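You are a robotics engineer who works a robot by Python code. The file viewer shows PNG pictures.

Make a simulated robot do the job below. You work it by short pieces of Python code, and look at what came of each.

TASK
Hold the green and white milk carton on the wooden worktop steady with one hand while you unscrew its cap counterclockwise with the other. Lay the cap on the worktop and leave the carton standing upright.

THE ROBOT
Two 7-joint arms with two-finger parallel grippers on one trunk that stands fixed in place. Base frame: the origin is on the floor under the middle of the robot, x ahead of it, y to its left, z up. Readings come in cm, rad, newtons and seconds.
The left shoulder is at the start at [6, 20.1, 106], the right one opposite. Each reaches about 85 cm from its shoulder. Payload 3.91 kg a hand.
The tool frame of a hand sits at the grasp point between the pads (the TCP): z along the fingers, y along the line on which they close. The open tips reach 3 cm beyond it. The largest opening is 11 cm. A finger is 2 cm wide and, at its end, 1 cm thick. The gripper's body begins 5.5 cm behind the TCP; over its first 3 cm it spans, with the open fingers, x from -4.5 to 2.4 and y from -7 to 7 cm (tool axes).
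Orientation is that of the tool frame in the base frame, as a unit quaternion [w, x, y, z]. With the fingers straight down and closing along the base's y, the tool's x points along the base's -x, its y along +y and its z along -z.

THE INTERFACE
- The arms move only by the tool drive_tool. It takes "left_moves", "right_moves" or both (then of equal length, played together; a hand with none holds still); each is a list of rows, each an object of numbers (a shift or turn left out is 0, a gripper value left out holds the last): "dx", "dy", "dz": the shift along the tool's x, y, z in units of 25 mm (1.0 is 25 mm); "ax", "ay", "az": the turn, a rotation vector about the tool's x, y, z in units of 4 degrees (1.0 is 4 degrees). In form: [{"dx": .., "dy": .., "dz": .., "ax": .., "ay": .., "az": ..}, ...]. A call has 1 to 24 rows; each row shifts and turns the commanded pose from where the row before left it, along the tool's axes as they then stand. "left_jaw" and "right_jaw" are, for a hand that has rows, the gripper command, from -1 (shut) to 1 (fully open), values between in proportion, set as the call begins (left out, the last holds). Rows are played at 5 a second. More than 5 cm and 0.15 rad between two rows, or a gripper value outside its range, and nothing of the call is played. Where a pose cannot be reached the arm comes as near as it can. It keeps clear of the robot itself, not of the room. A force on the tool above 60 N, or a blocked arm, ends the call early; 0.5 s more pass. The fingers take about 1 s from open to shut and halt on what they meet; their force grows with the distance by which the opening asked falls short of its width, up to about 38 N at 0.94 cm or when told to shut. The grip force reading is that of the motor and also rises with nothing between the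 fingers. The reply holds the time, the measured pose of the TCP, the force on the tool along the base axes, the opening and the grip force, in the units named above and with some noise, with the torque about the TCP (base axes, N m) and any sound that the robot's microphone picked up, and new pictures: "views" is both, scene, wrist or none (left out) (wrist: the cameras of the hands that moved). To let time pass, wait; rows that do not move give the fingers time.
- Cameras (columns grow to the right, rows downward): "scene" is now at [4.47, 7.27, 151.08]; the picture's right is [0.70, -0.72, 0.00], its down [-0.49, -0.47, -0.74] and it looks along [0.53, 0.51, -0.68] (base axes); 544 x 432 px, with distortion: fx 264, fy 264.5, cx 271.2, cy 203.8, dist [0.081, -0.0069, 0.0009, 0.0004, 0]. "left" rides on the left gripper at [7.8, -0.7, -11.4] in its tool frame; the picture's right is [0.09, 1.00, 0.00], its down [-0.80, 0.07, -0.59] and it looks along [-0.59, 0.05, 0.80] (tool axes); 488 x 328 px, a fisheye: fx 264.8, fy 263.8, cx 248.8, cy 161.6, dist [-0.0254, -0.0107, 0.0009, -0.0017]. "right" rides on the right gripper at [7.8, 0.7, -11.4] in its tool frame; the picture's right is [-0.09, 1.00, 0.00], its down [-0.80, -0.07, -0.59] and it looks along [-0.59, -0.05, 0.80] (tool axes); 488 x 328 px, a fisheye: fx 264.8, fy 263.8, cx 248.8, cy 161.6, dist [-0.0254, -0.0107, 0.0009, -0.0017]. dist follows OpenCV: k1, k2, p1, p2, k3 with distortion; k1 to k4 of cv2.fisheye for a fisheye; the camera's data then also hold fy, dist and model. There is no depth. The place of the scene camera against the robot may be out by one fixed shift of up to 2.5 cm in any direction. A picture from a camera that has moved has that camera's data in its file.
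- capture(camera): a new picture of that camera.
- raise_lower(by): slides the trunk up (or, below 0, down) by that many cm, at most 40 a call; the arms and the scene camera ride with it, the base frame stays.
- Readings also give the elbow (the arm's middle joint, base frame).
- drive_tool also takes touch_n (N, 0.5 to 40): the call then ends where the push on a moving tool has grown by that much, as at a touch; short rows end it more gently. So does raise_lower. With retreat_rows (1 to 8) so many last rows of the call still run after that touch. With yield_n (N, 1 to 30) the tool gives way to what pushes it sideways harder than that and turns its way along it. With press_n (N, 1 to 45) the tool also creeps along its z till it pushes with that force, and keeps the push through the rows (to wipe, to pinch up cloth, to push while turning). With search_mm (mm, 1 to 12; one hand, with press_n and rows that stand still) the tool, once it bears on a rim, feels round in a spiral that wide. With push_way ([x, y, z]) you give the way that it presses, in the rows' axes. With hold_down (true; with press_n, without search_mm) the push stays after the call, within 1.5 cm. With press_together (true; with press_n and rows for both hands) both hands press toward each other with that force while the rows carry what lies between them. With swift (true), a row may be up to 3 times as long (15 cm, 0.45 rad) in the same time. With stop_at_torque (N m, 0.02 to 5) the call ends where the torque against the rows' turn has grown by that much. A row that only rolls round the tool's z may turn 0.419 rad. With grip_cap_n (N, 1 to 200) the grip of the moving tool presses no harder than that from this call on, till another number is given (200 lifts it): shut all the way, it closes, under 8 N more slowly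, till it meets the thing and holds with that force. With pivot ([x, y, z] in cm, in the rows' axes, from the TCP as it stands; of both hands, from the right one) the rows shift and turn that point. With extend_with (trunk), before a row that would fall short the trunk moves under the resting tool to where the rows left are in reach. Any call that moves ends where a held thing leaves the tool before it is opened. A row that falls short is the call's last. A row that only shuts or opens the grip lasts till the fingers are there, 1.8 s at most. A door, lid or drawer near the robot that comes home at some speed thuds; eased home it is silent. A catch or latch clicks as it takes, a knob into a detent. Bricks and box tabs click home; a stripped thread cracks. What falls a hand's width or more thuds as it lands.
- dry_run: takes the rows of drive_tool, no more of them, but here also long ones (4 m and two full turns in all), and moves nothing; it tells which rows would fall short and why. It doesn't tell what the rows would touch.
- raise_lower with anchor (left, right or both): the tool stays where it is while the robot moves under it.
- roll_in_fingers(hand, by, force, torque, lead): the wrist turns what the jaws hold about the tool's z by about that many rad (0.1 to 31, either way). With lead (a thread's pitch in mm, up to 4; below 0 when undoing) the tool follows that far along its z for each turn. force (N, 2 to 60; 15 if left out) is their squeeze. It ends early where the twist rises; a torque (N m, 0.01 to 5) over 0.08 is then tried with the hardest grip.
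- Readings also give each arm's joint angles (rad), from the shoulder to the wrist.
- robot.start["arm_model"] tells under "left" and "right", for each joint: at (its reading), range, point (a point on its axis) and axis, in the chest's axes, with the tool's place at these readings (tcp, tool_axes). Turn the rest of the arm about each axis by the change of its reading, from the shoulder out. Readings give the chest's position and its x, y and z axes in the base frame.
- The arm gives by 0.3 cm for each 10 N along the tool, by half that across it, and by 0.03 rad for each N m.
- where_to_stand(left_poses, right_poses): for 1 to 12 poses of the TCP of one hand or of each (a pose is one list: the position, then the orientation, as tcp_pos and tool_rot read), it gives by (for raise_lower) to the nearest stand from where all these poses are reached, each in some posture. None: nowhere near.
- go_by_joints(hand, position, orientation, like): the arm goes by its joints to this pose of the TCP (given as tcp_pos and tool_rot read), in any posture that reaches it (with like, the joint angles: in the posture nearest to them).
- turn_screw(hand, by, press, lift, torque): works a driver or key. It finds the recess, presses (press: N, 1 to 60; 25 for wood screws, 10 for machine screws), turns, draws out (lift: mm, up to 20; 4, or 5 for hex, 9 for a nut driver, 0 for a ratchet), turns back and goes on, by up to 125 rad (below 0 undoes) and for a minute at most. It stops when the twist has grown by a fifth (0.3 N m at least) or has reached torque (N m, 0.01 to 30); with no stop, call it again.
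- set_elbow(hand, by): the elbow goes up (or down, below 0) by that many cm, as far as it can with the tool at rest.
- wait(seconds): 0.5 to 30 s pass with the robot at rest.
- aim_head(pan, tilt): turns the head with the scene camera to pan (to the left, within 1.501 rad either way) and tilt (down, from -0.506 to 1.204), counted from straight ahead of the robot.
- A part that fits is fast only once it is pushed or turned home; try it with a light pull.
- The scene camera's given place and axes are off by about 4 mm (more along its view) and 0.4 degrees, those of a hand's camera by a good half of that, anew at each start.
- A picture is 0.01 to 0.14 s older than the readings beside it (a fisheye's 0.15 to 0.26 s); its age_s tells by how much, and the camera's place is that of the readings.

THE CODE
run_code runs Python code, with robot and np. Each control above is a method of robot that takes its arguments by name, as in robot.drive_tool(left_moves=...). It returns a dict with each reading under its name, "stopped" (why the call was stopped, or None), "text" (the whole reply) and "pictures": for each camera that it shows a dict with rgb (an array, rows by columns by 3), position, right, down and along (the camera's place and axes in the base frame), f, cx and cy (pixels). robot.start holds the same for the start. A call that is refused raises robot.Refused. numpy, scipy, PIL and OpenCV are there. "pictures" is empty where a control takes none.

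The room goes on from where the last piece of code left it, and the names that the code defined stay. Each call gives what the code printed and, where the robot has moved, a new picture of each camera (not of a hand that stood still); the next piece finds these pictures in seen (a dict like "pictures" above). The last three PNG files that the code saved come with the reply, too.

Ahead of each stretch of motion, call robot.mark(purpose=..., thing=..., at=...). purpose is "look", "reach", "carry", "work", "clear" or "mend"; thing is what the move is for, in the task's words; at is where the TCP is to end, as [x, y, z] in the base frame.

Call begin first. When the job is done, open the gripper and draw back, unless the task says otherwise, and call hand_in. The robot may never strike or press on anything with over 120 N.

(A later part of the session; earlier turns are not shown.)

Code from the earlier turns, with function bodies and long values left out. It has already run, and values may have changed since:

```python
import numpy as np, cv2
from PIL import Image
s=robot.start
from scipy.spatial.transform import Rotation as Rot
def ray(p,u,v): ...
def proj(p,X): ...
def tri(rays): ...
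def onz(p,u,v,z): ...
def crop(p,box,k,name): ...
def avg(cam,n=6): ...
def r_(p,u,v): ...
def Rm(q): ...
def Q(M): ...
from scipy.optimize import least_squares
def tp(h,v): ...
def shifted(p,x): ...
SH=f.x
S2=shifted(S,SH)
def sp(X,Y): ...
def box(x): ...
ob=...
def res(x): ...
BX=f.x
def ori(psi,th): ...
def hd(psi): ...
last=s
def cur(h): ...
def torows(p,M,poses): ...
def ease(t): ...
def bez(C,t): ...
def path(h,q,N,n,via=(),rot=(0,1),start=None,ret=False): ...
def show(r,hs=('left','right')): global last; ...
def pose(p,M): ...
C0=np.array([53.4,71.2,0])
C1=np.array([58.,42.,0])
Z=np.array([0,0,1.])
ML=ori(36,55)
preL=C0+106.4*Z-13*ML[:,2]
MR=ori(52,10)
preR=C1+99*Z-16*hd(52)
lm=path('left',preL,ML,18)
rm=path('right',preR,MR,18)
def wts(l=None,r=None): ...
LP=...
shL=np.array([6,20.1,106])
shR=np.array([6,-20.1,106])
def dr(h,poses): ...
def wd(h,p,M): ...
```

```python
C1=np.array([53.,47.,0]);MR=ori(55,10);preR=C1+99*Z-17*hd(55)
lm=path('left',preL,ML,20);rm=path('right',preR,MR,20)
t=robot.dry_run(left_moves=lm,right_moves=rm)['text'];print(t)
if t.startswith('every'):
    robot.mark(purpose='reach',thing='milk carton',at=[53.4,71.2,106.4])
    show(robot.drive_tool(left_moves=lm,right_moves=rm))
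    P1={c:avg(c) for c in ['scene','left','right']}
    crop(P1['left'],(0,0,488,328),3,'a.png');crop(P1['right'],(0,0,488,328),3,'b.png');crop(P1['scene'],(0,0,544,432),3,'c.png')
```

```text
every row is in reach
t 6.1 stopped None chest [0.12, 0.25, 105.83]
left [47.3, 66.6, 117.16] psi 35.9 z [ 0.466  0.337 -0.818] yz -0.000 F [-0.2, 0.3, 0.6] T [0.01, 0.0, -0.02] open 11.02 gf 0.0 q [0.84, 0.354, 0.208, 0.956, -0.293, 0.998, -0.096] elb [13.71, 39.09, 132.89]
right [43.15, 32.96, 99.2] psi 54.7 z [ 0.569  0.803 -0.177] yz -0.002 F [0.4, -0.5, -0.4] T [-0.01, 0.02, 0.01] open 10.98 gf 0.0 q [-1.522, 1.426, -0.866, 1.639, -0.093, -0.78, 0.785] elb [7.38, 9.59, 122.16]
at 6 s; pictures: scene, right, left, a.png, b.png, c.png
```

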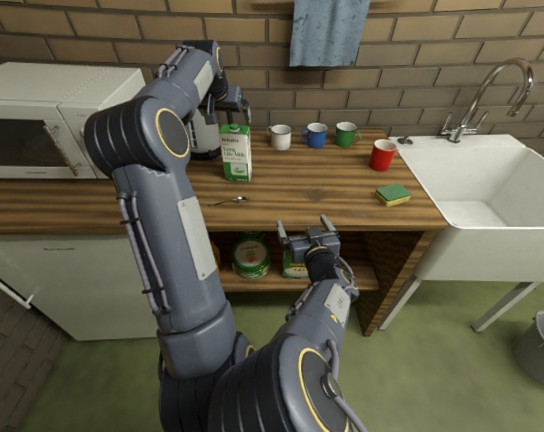

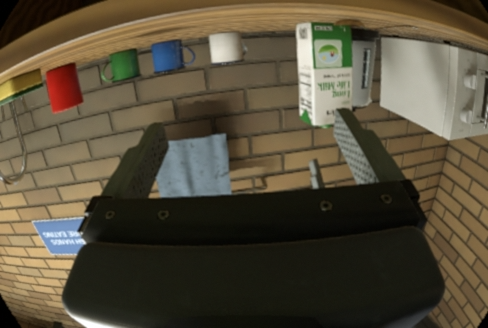

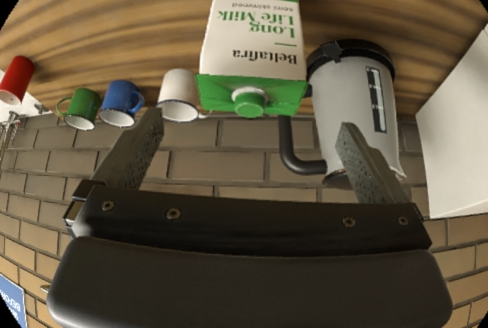

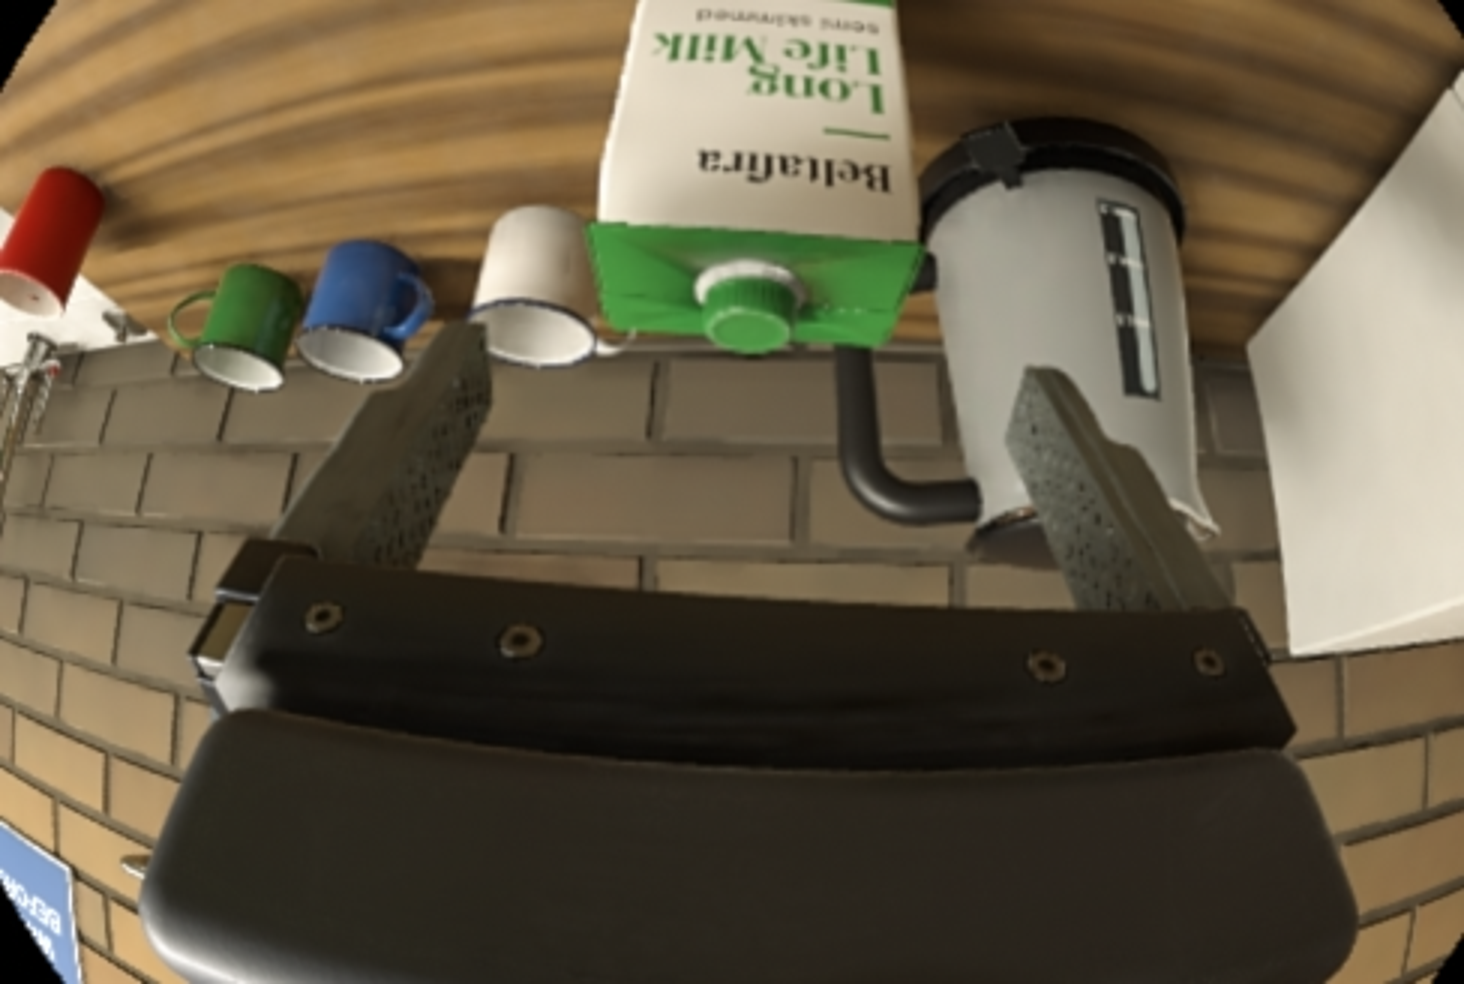

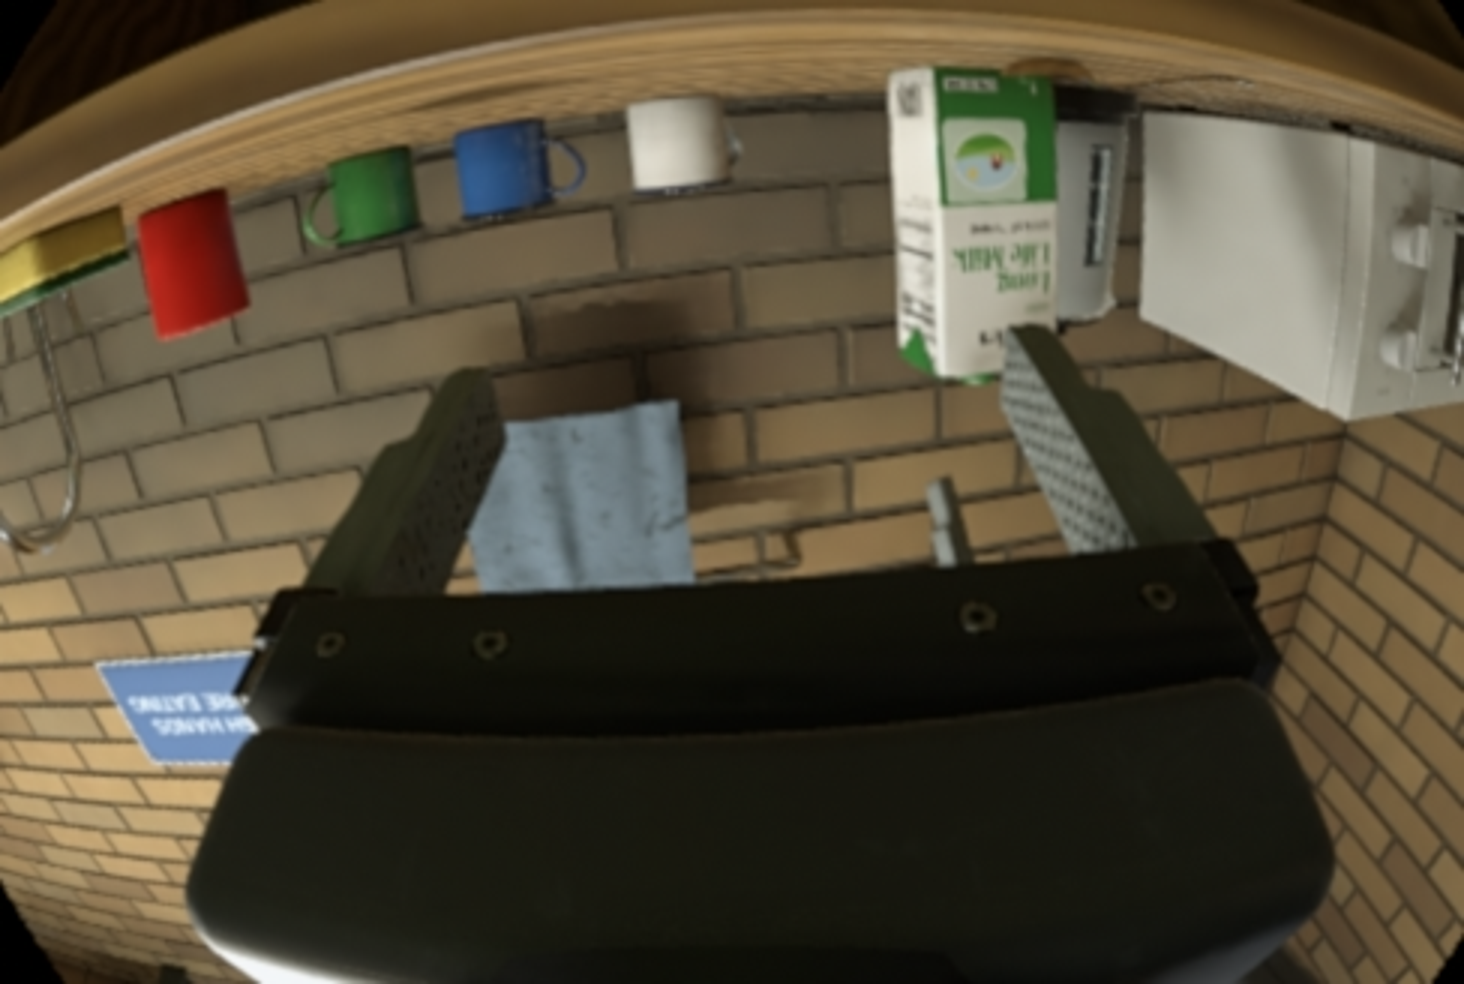

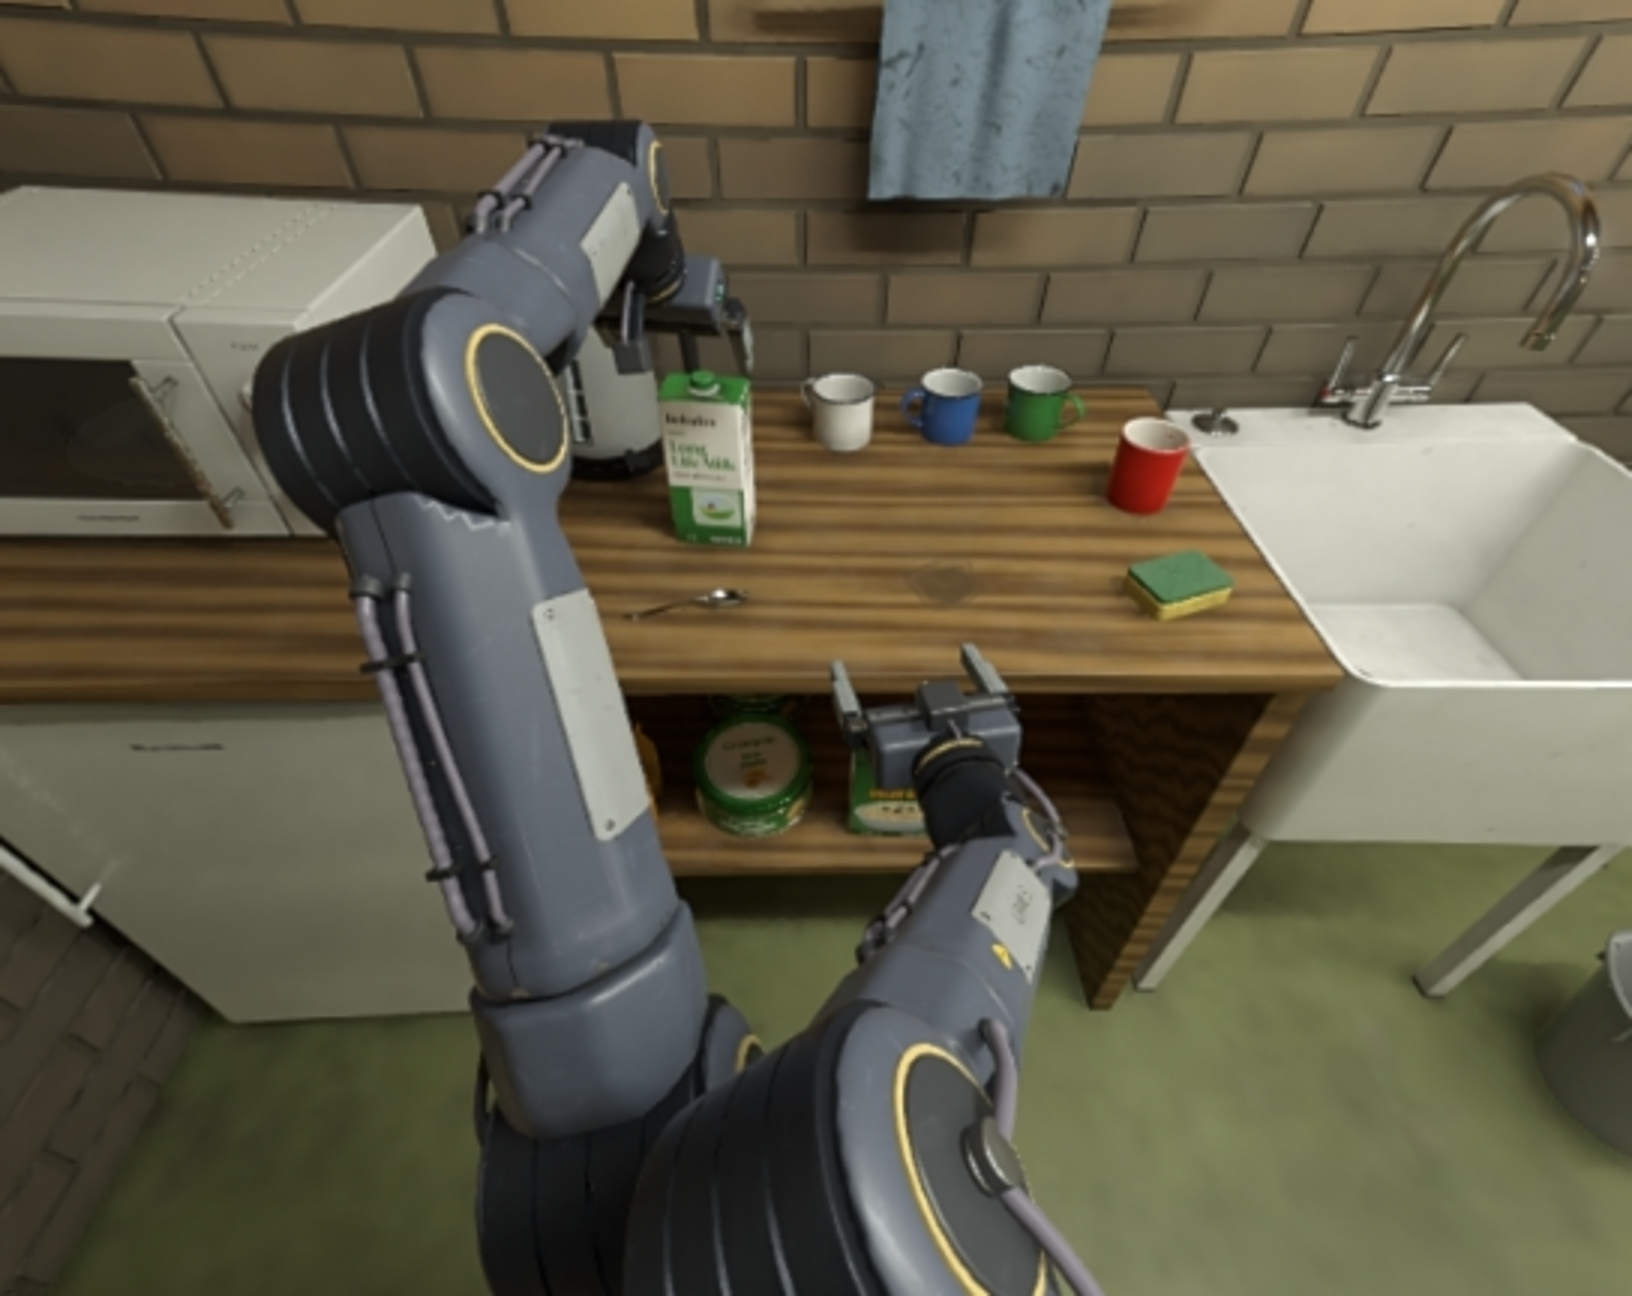

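```python
L1,R1=P1['left'],P1['right']
crop(L1,(185,55,325,130),10,'a.png');crop(R1,(280,10,370,140),9,'b.png')
ob2=ob+[(L1,(1,-1,1),(596/3,224/3)),(L1,(-1,-1,1),(918/3,244/3)),(L1,(1,1,1),(612/3,330/3)),(L1,(-1,1,1),(884/3,347/3)),
(R1,(1,1,0),(888/3,73/3)),(R1,(1,-1,0),(933/3,66/3)),(R1,(-1,-1,0),(1052/3,77/3)),(R1,(1,-1,1),(940/3,376/3)),(R1,(1,1,1),(899/3,355/3))]
def res(x):
    B=box(x);return np.concatenate([proj(p,B(*c))[0]+.5-np.array(uv) for p,c,uv in ob2])
f=least_squares(res,BX);print(f.x,np.degrees(f.x[3]),f.fun.round(1));BX=f.x
zt=BX[2]+BX[6]
for dz in [1.2,1.5,1.8,2.1]:
    print(dz,onz(L1,748/3-.5,330/3-.5,zt+dz),np.linalg.norm(onz(L1,705/3-.5,327/3-.5,zt+dz)-onz(L1,792/3-.5,332/3-.5,zt+dz)))
print('collar',onz(L1,750/3-.5,288/3-.5,zt+.2),np.linalg.norm(onz(L1,695/3-.5,285/3-.5,zt+.2)-onz(L1,805/3-.5,292/3-.5,zt+.2)))
```

```text
[52.97  70.949 90.233  0.657  8.913  5.651 18.839] 37.61611562698773 [-0.6 -0.7 -0.4 -0.5 -0.3 -1.4 -0.9  0.8 -0.3  1.  -1.2  0.  -0.7 -0.2
  2.  -1.1  0.6  0.1  2.3  2.  -0.2 -0.3 -2.   0.8 -0.3  1.3  0.1 -0.8
 -1.6 -0.7  0.4 -0.9 -0.  -0.5  1.7 -1.8  1.3 -0.3  1.3 -1.2]
1.2 [ 53.272  71.222 110.272] 2.5771949632808937
1.5 [ 52.861  70.897 110.572] 2.5113857234515553
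1.8 [ 52.45   70.572 110.872] 2.445576483622222
2.1 [ 52.039  70.248 111.172] 2.379767243792872
collar [ 52.674  70.73  109.272] 3.2378169984017995
at 6 s; pictures: a.png, b.png
```

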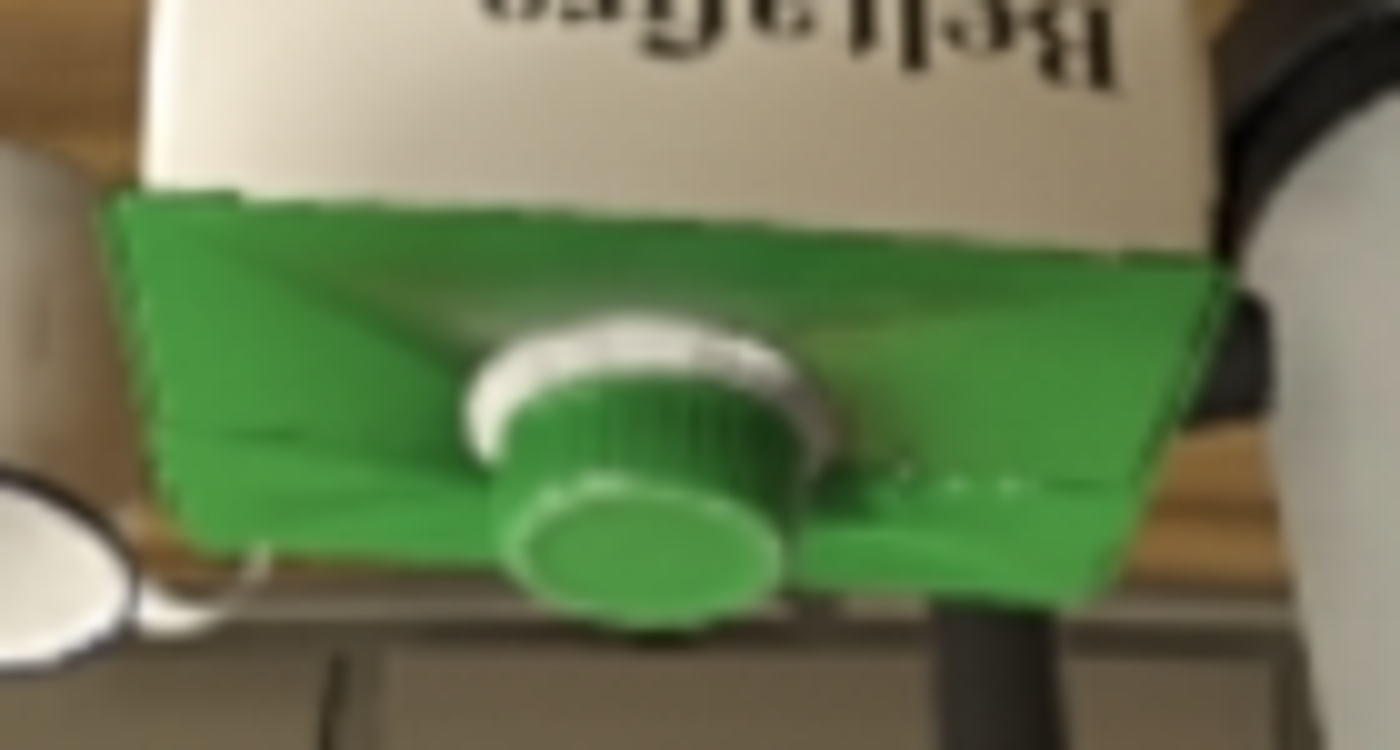

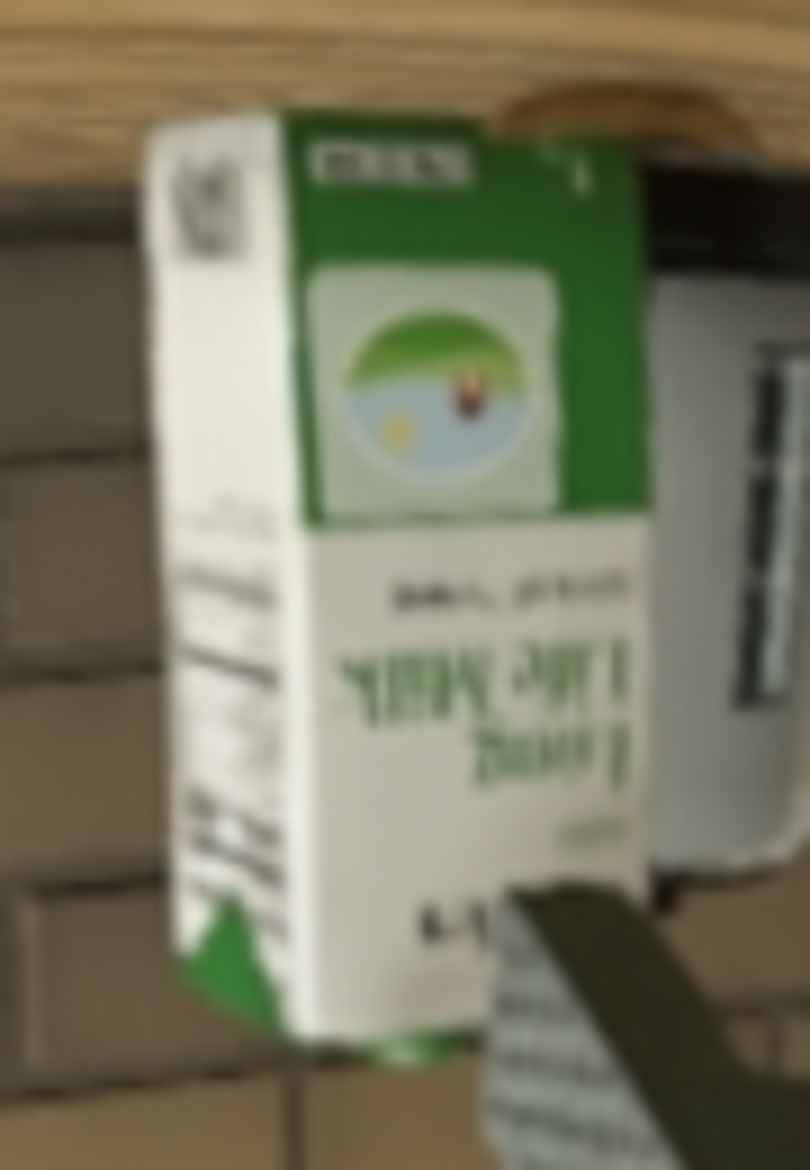

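```python
def l1(X,Y,z): return onz(L1,185+X/10-.5,55+Y/10-.5,z)
cs=[l1(140,188,109),l1(1215,262,109),l1(200,550,109),l1(1085,610,109)]
print(cs,np.mean(cs,0))
for a,b in [(cs[0],cs[1]),(cs[2],cs[3])]:
    d=b-a;print(np.degrees(np.arctan2(d[1],d[0]))-90,np.linalg.norm(d))
for h,p in [('left',L1),('right',R1)]:
    T,M=cur(h)
    for v in [(1,-5.5,3),(-1,-5.5,3),(1,5.5,3),(-1,5.5,3)]: print(h,v,((proj(p,T+M@np.array(v))[0]+.5)*3).round())
C0=np.array([53.0,70.95,0]);ML=ori(36.5,55);gL=C0+106.3*Z
M1=ori(-35,55)
ps=path('left',gL,ML,3,ret=True)+path('left',C1+106.3*Z,M1,14,via=[gL+5*Z,C1+111.3*Z],start=(gL,ML),ret=True)+path('left',C1+116*Z,ori(-35,90),6,start=(C1+106.3*Z,M1),ret=True)
print(dr('left',ps))
for n,(u,v) in {'edgeL':(100,682),'edgeM':(760,676),'edgeR':(1340,675),'spoon':(746,595)}.items(): print(n,onz(S2,u/3-.5,v/3-.5,90.2).round(1))
```

```text
[array([ 53.215,  65.763, 109.   ]), array([ 47.887,  72.718, 109.   ]), array([ 58.111,  69.358, 109.   ]), array([ 52.688,  76.503, 109.   ])] [ 52.976  71.086 109.   ]
37.455593027443626 8.760866248420758
37.19878811441927 8.970225698685327
left (1, -5.5, 3) [483. 318.]
left (-1, -5.5, 3) [490. 401.]
left (1, 5.5, 3) [1010.  359.]
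left (-1, 5.5, 3) [987. 437.]
right (1, -5.5, 3) [491. 362.]
right (-1, -5.5, 3) [513. 440.]
right (1, 5.5, 3) [1015.  321.]
right (-1, 5.5, 3) [1008.  403.]
every row is in reach
edgeL [-4.5 93.5 90.2]
edgeM [39.7 48.8 90.2]
edgeR [81.   7.3 90.2]
spoon [47.2 59.  90.2]
at 6 s; pictures: scene
```

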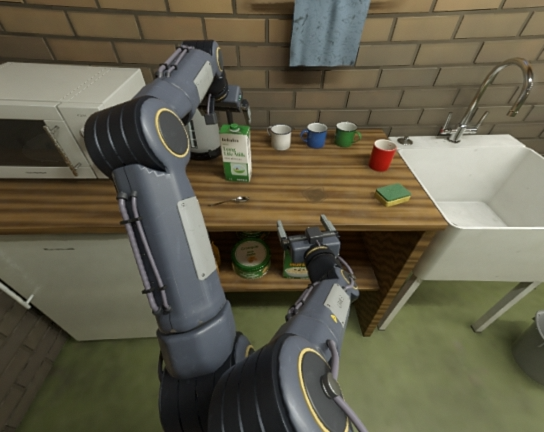

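```python
C0=np.array([53.1,70.9,0]);ML=ori(37.3,55);gL=C0+106.3*Z
robot.mark(purpose='reach',thing='milk carton',at=gL.tolist())
show(robot.drive_tool(left_moves=path('left',gL,ML,9)),['left'])
if not last['stopped'] and np.linalg.norm(last['left_wrist_force'])<4:
    show(robot.drive_tool(left_moves=[{}],left_jaw=-1,grip_cap_n=20),['left'])
```

```text
t 8.4 stopped None chest [0.11, 0.31, 105.95]
left [53.02, 71.05, 106.28] psi 37.4 z [ 0.452  0.345 -0.823] yz -0.001 F [0.3, 0.3, 0.2] T [0.0, 0.03, -0.02] open 11.02 gf 0.1 q [0.834, 0.653, 0.201, 0.78, -0.354, 0.883, -0.063] elb [19.71, 43.71, 125.95]
t 10.0 stopped None chest [0.13, 0.3, 105.95]
left [53.02, 71.0, 106.24] psi 37.3 z [ 0.456  0.344 -0.821] yz -0.004 F [0.8, -2.2, -0.5] T [-0.06, -0.09, 0.03] open 8.97 gf 18.7 q [0.838, 0.651, 0.202, 0.787, -0.351, 0.876, -0.065] elb [19.57, 43.86, 125.98]
at 10 s; pictures: scene, left
```

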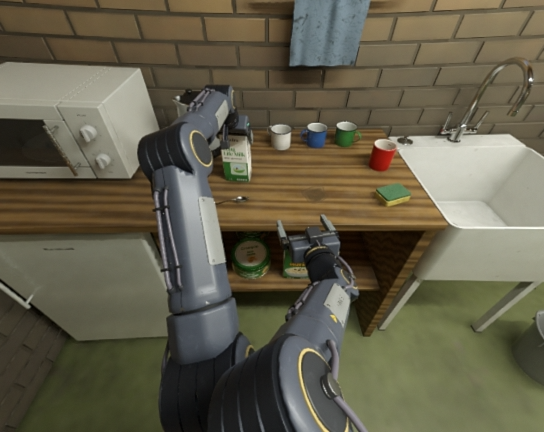

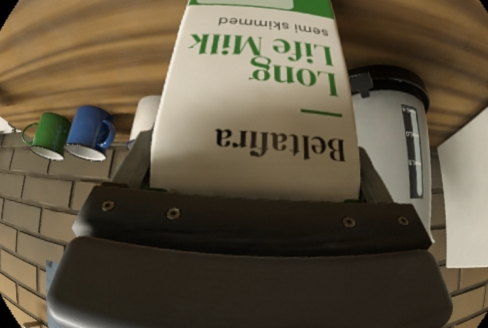

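```python
G0=cur('left');Lgrip=seen['left']
robot.mark(purpose='carry',thing='milk carton',at=(C1+106.3*Z).tolist())
p=G0[0];e=C1+107.3*Z
show(robot.drive_tool(left_moves=path('left',e,M1,20,via=[p+4*Z,p+5*Z,e+3.5*Z,e+2.5*Z],rot=(.15,.95))))
Lc=avg('left',3);Rc=avg('right',3)
Image.fromarray(np.hstack([Lgrip['rgb'],Lc['rgb']])).save('a.png')
crop(Rc,(0,0,488,328),2,'b.png')
```

```text
t 12.5 stopped stopped in row 11 (left hand): the held thing left the tool; the commanded pose is now the measured one chest [0.2, 0.24, 105.95]
left [52.98, 58.37, 110.4] psi 4.7 z [ 0.569  0.05  -0.821] yz 0.003 F [0.7, -0.1, -0.2] T [-0.03, -0.02, -0.03] open 7.87 gf 0.0 q [0.96, 0.438, 0.489, 1.107, -0.201, 0.923, -0.555] elb [14.2, 41.9, 130.8]
right [43.25, 33.02, 99.06] psi 54.6 z [ 0.57   0.803 -0.177] yz -0.001 F [0.2, 0.9, 0.5] T [-0.01, 0.0, -0.03] open 10.98 gf 0.1 q [-1.522, 1.428, -0.866, 1.637, -0.091, -0.778, 0.784] elb [7.38, 9.59, 122.16]
at 13 s; pictures: scene, left, a.png, b.png
```

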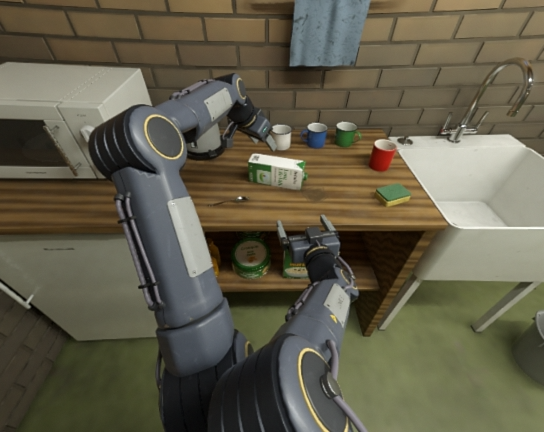

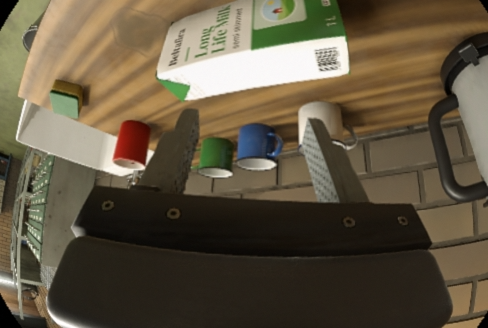

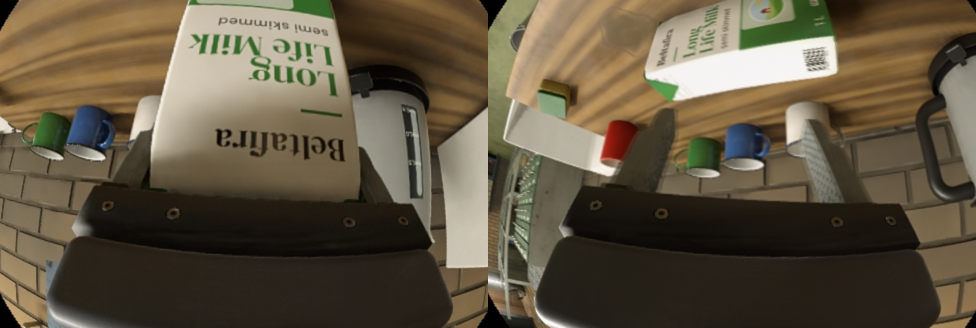

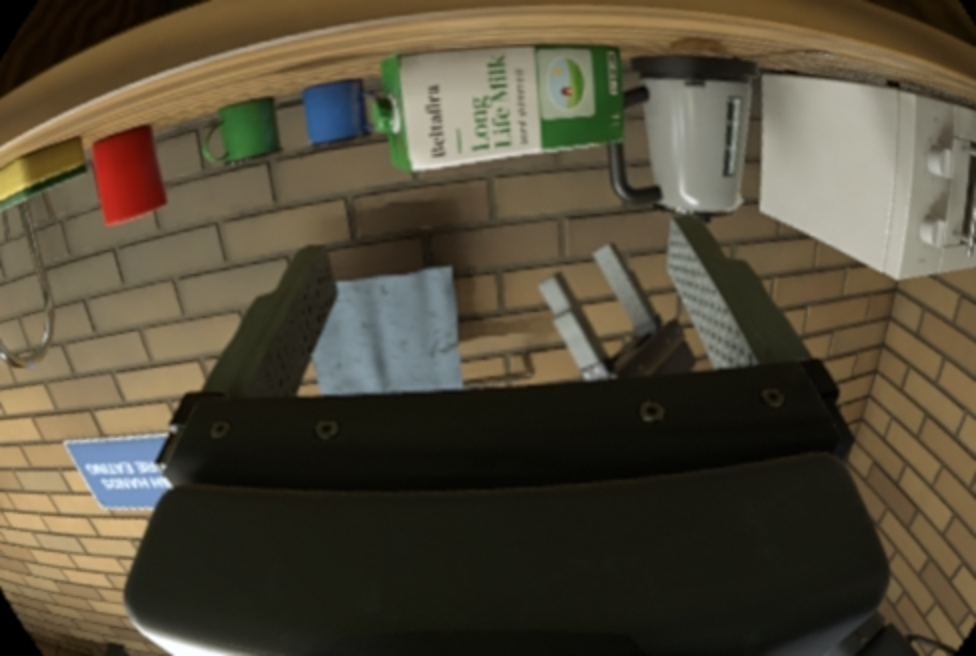

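```python
print(last['text'])
P2={c:avg(c) for c in ['scene','left','right']}
crop(P2['left'],(140,0,370,115),6,'a.png');crop(P2['right'],(175,10,325,100),9,'b.png');crop(P2['scene'],(200,110,340,220),9,'c.png')
```

```text
clock: 12.5
left_tcp_pos: [52.98, 58.37, 110.4]
left_tool_rot: [0.299, -0.039, 0.953, 0.014]
left_wrist_force: [0.7, -0.1, -0.2]
left_wrist_torque: [-0.03, -0.02, -0.03]
left_opening: 7.87
left_grasp_force: 0.0
left_joint angles: [0.96, 0.438, 0.489, 1.107, -0.201, 0.923, -0.555]
left_elbow: [14.2, 41.9, 130.8]
right_tcp_pos: [43.25, 33.02, 99.06]
right_tool_rot: [0.57, -0.352, 0.681, 0.294]
right_wrist_force: [0.2, 0.9, 0.5]
right_wrist_torque: [-0.01, 0.0, -0.03]
right_opening: 10.98
right_grasp_force: 0.1
right_joint angles: [-1.522, 1.428, -0.866, 1.637, -0.091, -0.778, 0.784]
right_elbow: [7.38, 9.59, 122.16]
left joints allow a turn about the tool's z of: [2.793, -3.84]
trunk travel left (down, up): [-50.4, 8.6]
chest position: [0.2, 0.24, 105.95]
chest axes: [[1.0, -0.0001, -0.0012], [0.0001, 1.0, -0.0022], [0.0012, 0.0022, 1.0]]
head pan, tilt: [0.77, 0.742]
heard: thud
stopped in row 11 (left hand): the held thing left the tool; the commanded pose is now the measured one
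at 15 s; pictures: a.png, b.png, c.png
```

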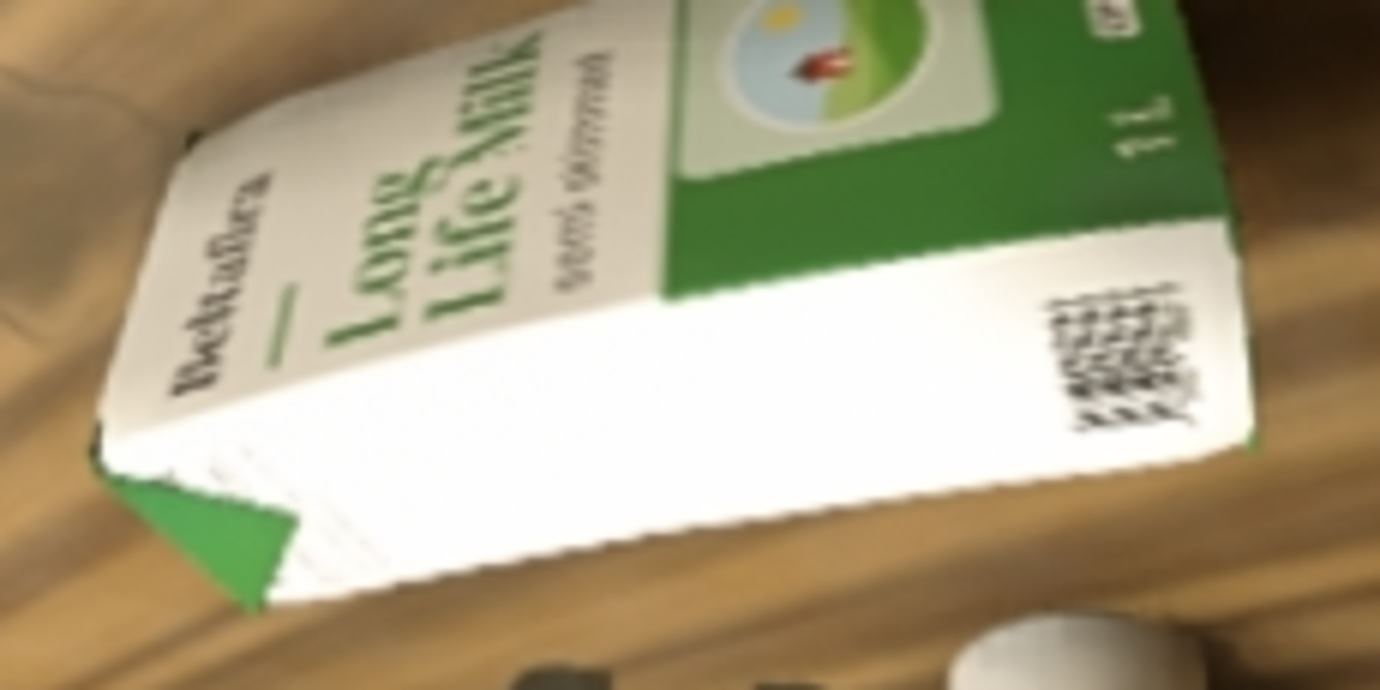

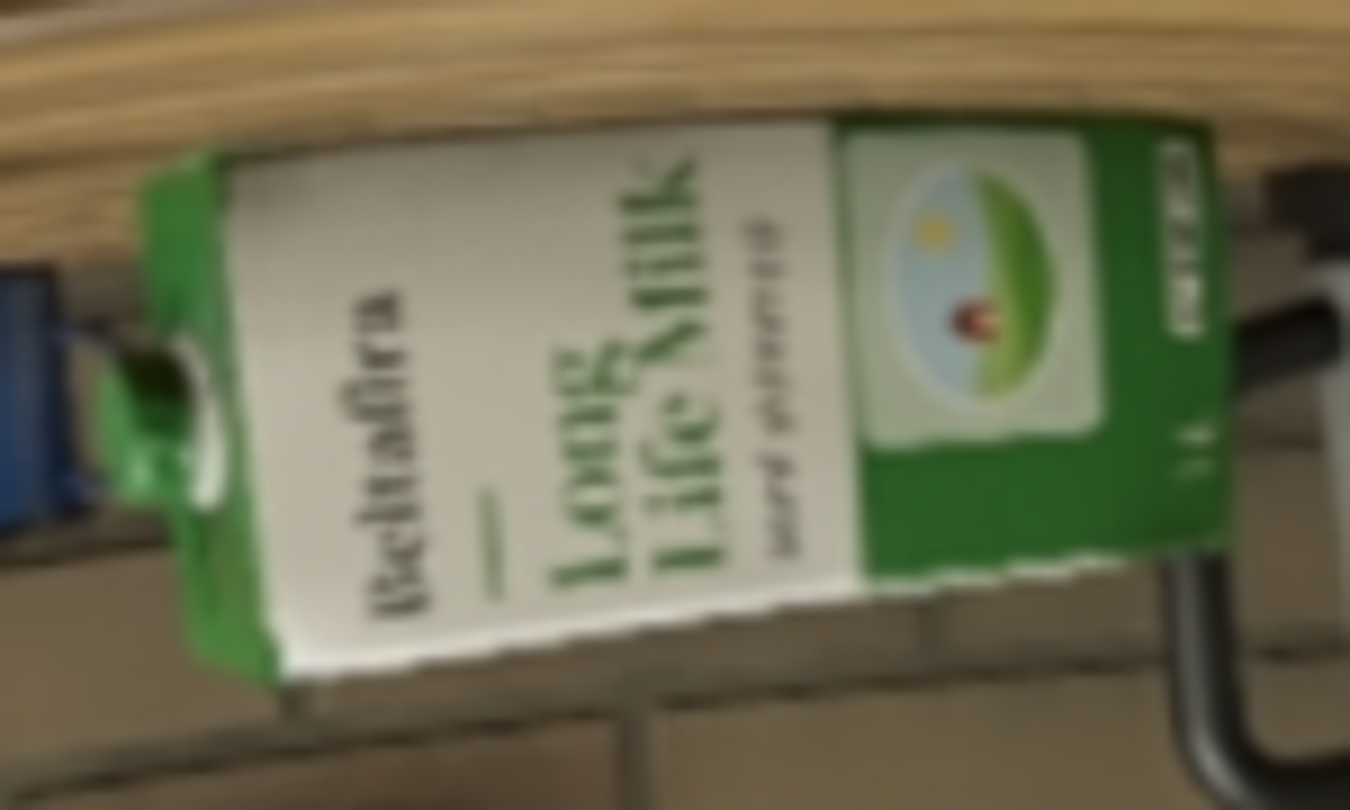

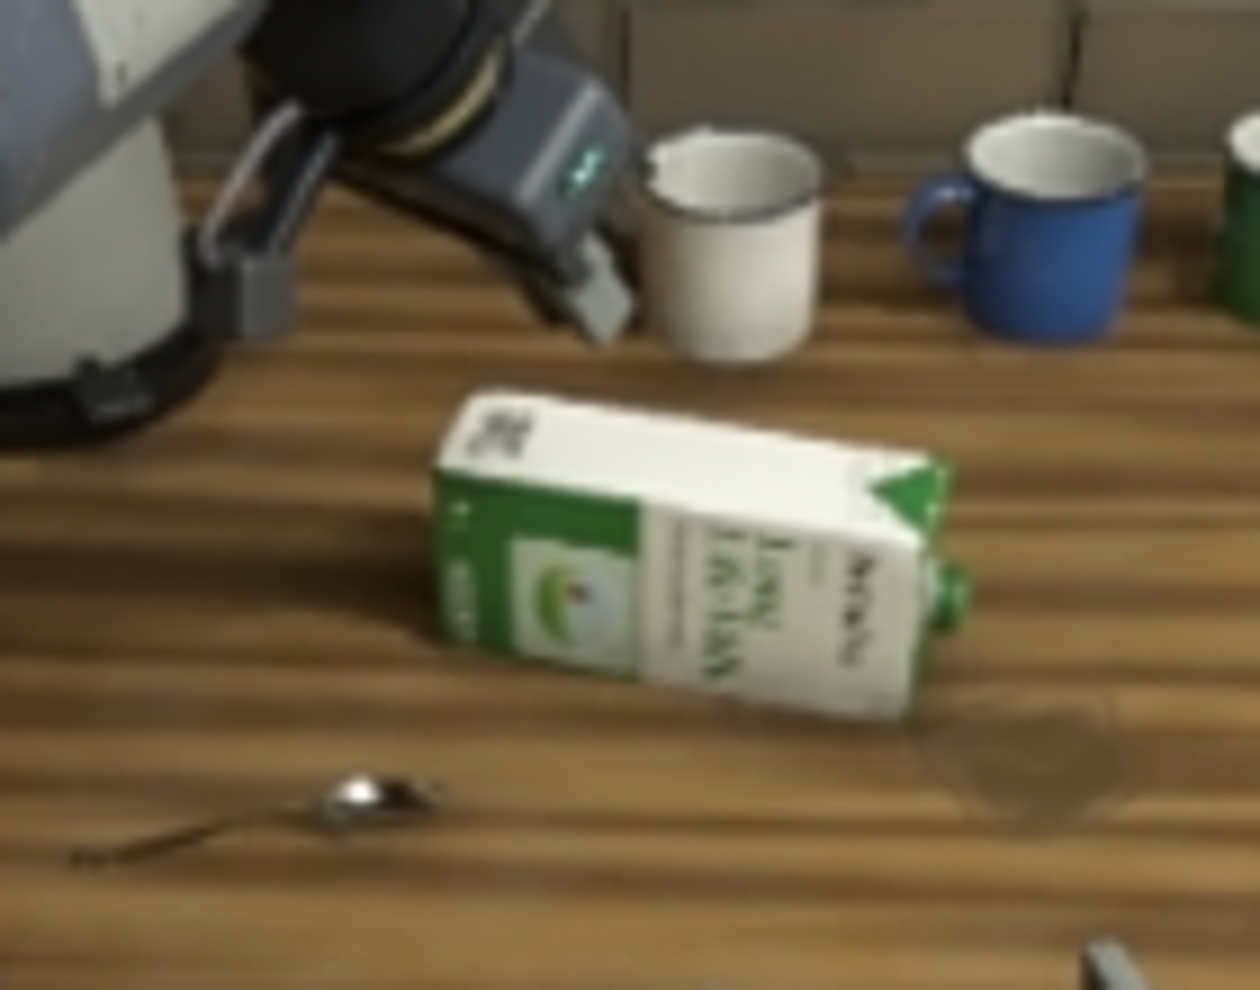

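```python
L2,R2=P2['left'],P2['right'];S3=shifted(P2['scene'],SH)
def lbox(x):
    cx,cy,z0,th,w,d,h=x[:7]
    u=np.array([np.cos(th),np.sin(th),0]);n=np.array([-np.sin(th),np.cos(th),0]);c=np.array([cx,cy,z0])
    return lambda a,b,k: c+a*h/2*u+b*d/2*n+k*w*Z   # a:+1 cap end, b:+1 far, k:1 up
lp=lambda X,Y:(140+X/6,Y/6);rp=lambda X,Y:(175+X/9,10+Y/9);sp3=lambda X,Y:(200+X/9,110+Y/9)
ob3=[(L2,(1,-1,1),lp(90,455)),(L2,(1,1,1),lp(252,612)),(L2,(-1,1,1),lp(1258,448)),(L2,(-1,-1,1),lp(1235,218)),(L2,(1,-1,0),lp(190,135)),
(R2,(1,-1,0),rp(210,152)),(R2,(1,1,0),rp(138,180)),(R2,(1,-1,1),rp(268,685)),(R2,(1,1,1),rp(190,655)),(R2,(-1,-1,0),rp(1215,115)),(R2,(-1,-1,1),rp(1235,548)),
(S3,(-1,-1,1),sp3(433,465)),(S3,(-1,1,1),sp3(478,388)),(S3,(1,1,1),sp3(950,460)),(S3,(1,-1,1),sp3(930,545)),(S3,(1,-1,0),sp3(912,722)),(S3,(-1,-1,0),sp3(442,645))]
def res(x):
    B=lbox(x);return np.concatenate([proj(p,B(*c))[0]+.5-np.array(uv) for p,c,uv in ob3])
f=least_squares(res,[60,58,90,-1,9,5.7,19]);print(f.x,np.degrees(f.x[3]),f.fun.round(1));LB=f.x
B=lbox(LB)
for a in [-1,0,.5,1]: print(a,B(a,0,0),np.linalg.norm((B(a,0,0)-shL)[:2]),np.linalg.norm((B(a,0,0)-shR)[:2]))
```

```text
[60.906 59.023 90.3   -1.065  8.816  5.592 19.355] -61.00983585296617 [-0.2  0.1  0.2 -1.2 -0.9 -0.1 -0.3 -0.1  0.4 -0.1 -0.4 -0.2 -0.8  0.5
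  0.1 -0.2 -0.3 -0.3  0.5 -0.4  0.9  0.4 -0.6 -1.3 -0.6 -1.2  0.3 -1.
 -0.3 -1.3 -0.6 -0.4 -0.3 -0.9]
-1 [56.216 67.488 90.3  ] 69.04553996721356 100.96214271124664
0 [60.906 59.023 90.3  ] 67.30313208584342 96.30776437343795
0.5 [63.251 54.791 90.3  ] 66.94152101699905 94.26740812919402
1 [65.597 50.558 90.3  ] 66.9287057161867 92.43555461753984
at 15 s; pictures: none, as the robot has not moved
```

```python
ZT=90.3;W,D,H=8.9,5.6,19.2
u=hd(-61);n=hd(29)
def lean(psi,th,lam): return Rot.from_rotvec(np.radians(lam)*hd(psi)).as_matrix()@ori(psi,th)
Mg=lean(-61,90,12);print(Mg[:,2],Mg[:,2]@n)
g=np.array([60.9,59.0,95.7])+5.0*u
ps=path('left',g,Mg,16,via=[g-14*Mg[:,2],g-11*Mg[:,2]],rot=(0,.7),ret=True)
def clear(ps,op=11):
    out=[]
    for p,M in ps:
        P=np.array([[x,sy*y,z] for x in(-1,1) for sy in(-1,1) for y in(op/2,op/2+1) for z in(3,0,-3)]+[[x,y,-5.5] for x in(-4.5,2.4) for y in np.linspace(-7,7,15)])@M.T+p-np.array([60.9,59,ZT+W/2])
        q=np.abs(np.stack([P@u,P@n,P[:,2]],1))-[H/2,D/2,W/2]
        out.append(round(float(np.linalg.norm(np.maximum(q,0),axis=1).min()),1))
    return out
print(clear(ps),[round(float(wd('left',*a)),1) for a in ps])
print(dr('left',ps))
M1=ori(-38,0)
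p2=g-5*n+2.5*Z;M2=ori(-58,80)
print(dr('left',ps[1::2]+[(p2,M2)]+path('left',C1+105*Z,M1,8,start=(p2,M2),ret=True)+path('left',C1+116*Z,ori(-38,90),7,start=(C1+105*Z,M1),ret=True)))
```

```text
[ 0.182  0.101 -0.978] 0.2079116908177593
[8.3, 8.3, 8.3, 8.3, 8.1, 7.4, 6.2, 4.8, 3.3, 2.1, 2.2, 2.1, 2.2, 2.1, 1.7, 1.5] [55.8, 56.4, 57.3, 58.5, 59.7, 60.9, 61.9, 62.6, 63.0, 63.2, 63.3, 63.3, 63.3, 63.4, 63.4, 63.4]
every row is in reach
every row is in reach
at 15 s; pictures: scene, left
```

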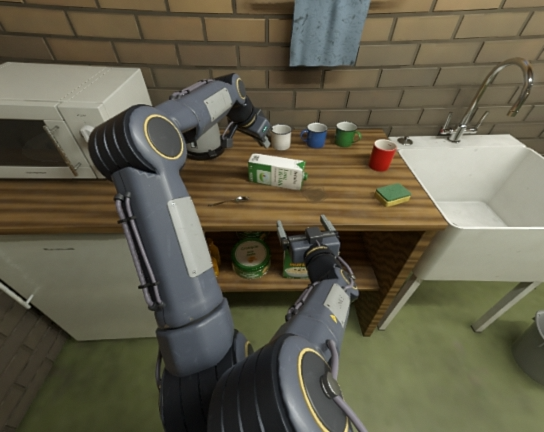

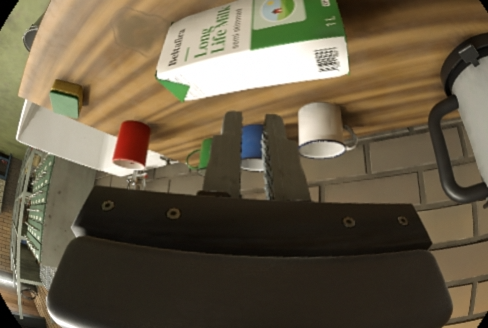

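```python
robot.mark(purpose='mend',thing='milk carton',at=g.tolist())
show(robot.drive_tool(left_moves=path('left',g,Mg,18,via=[g-14*Mg[:,2],g-11*Mg[:,2]],rot=(0,.7)),left_jaw=1,grip_cap_n=200),['left'])
La=robot.capture(camera='left')['pictures']['left']
if not last['stopped'] and np.linalg.norm(last['left_wrist_force'])<4 and np.linalg.norm(cur('left')[0]-g)<.8:
    show(robot.drive_tool(left_moves=[{}],left_jaw=-1),['left'])
P3={c:avg(c,3) for c in ['scene','left','right']}
Image.fromarray(np.hstack([La['rgb'],P3['left']['rgb']])).save('a.png');crop(P3['right'],(150,0,350,150),6,'b.png');crop(P3['scene'],(200,110,340,220),8,'c.png')
```

```text
t 19.5 stopped None chest [0.15, 0.17, 106.0]
left [63.27, 54.59, 95.72] psi -61.0 z [ 0.183  0.1   -0.978] yz 0.209 F [-0.5, 0.2, 1.1] T [0.0, 0.01, -0.02] open 10.93 gf 0.0 q [0.555, 1.025, 0.375, 0.48, -0.667, 1.319, -1.454] elb [30.5, 40.37, 117.13]
t 22.0 stopped None chest [0.16, 0.17, 106.0]
left [63.33, 54.57, 95.71] psi -60.9 z [ 0.178  0.099 -0.979] yz 0.203 F [0.0, -0.1, -0.2] T [-0.15, 0.13, 0.05] open 6.03 gf 38.0 q [0.552, 1.028, 0.372, 0.476, -0.667, 1.325, -1.45] elb [30.5, 40.37, 117.13]
at 22 s; pictures: scene, left, a.png, b.png, c.png
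```

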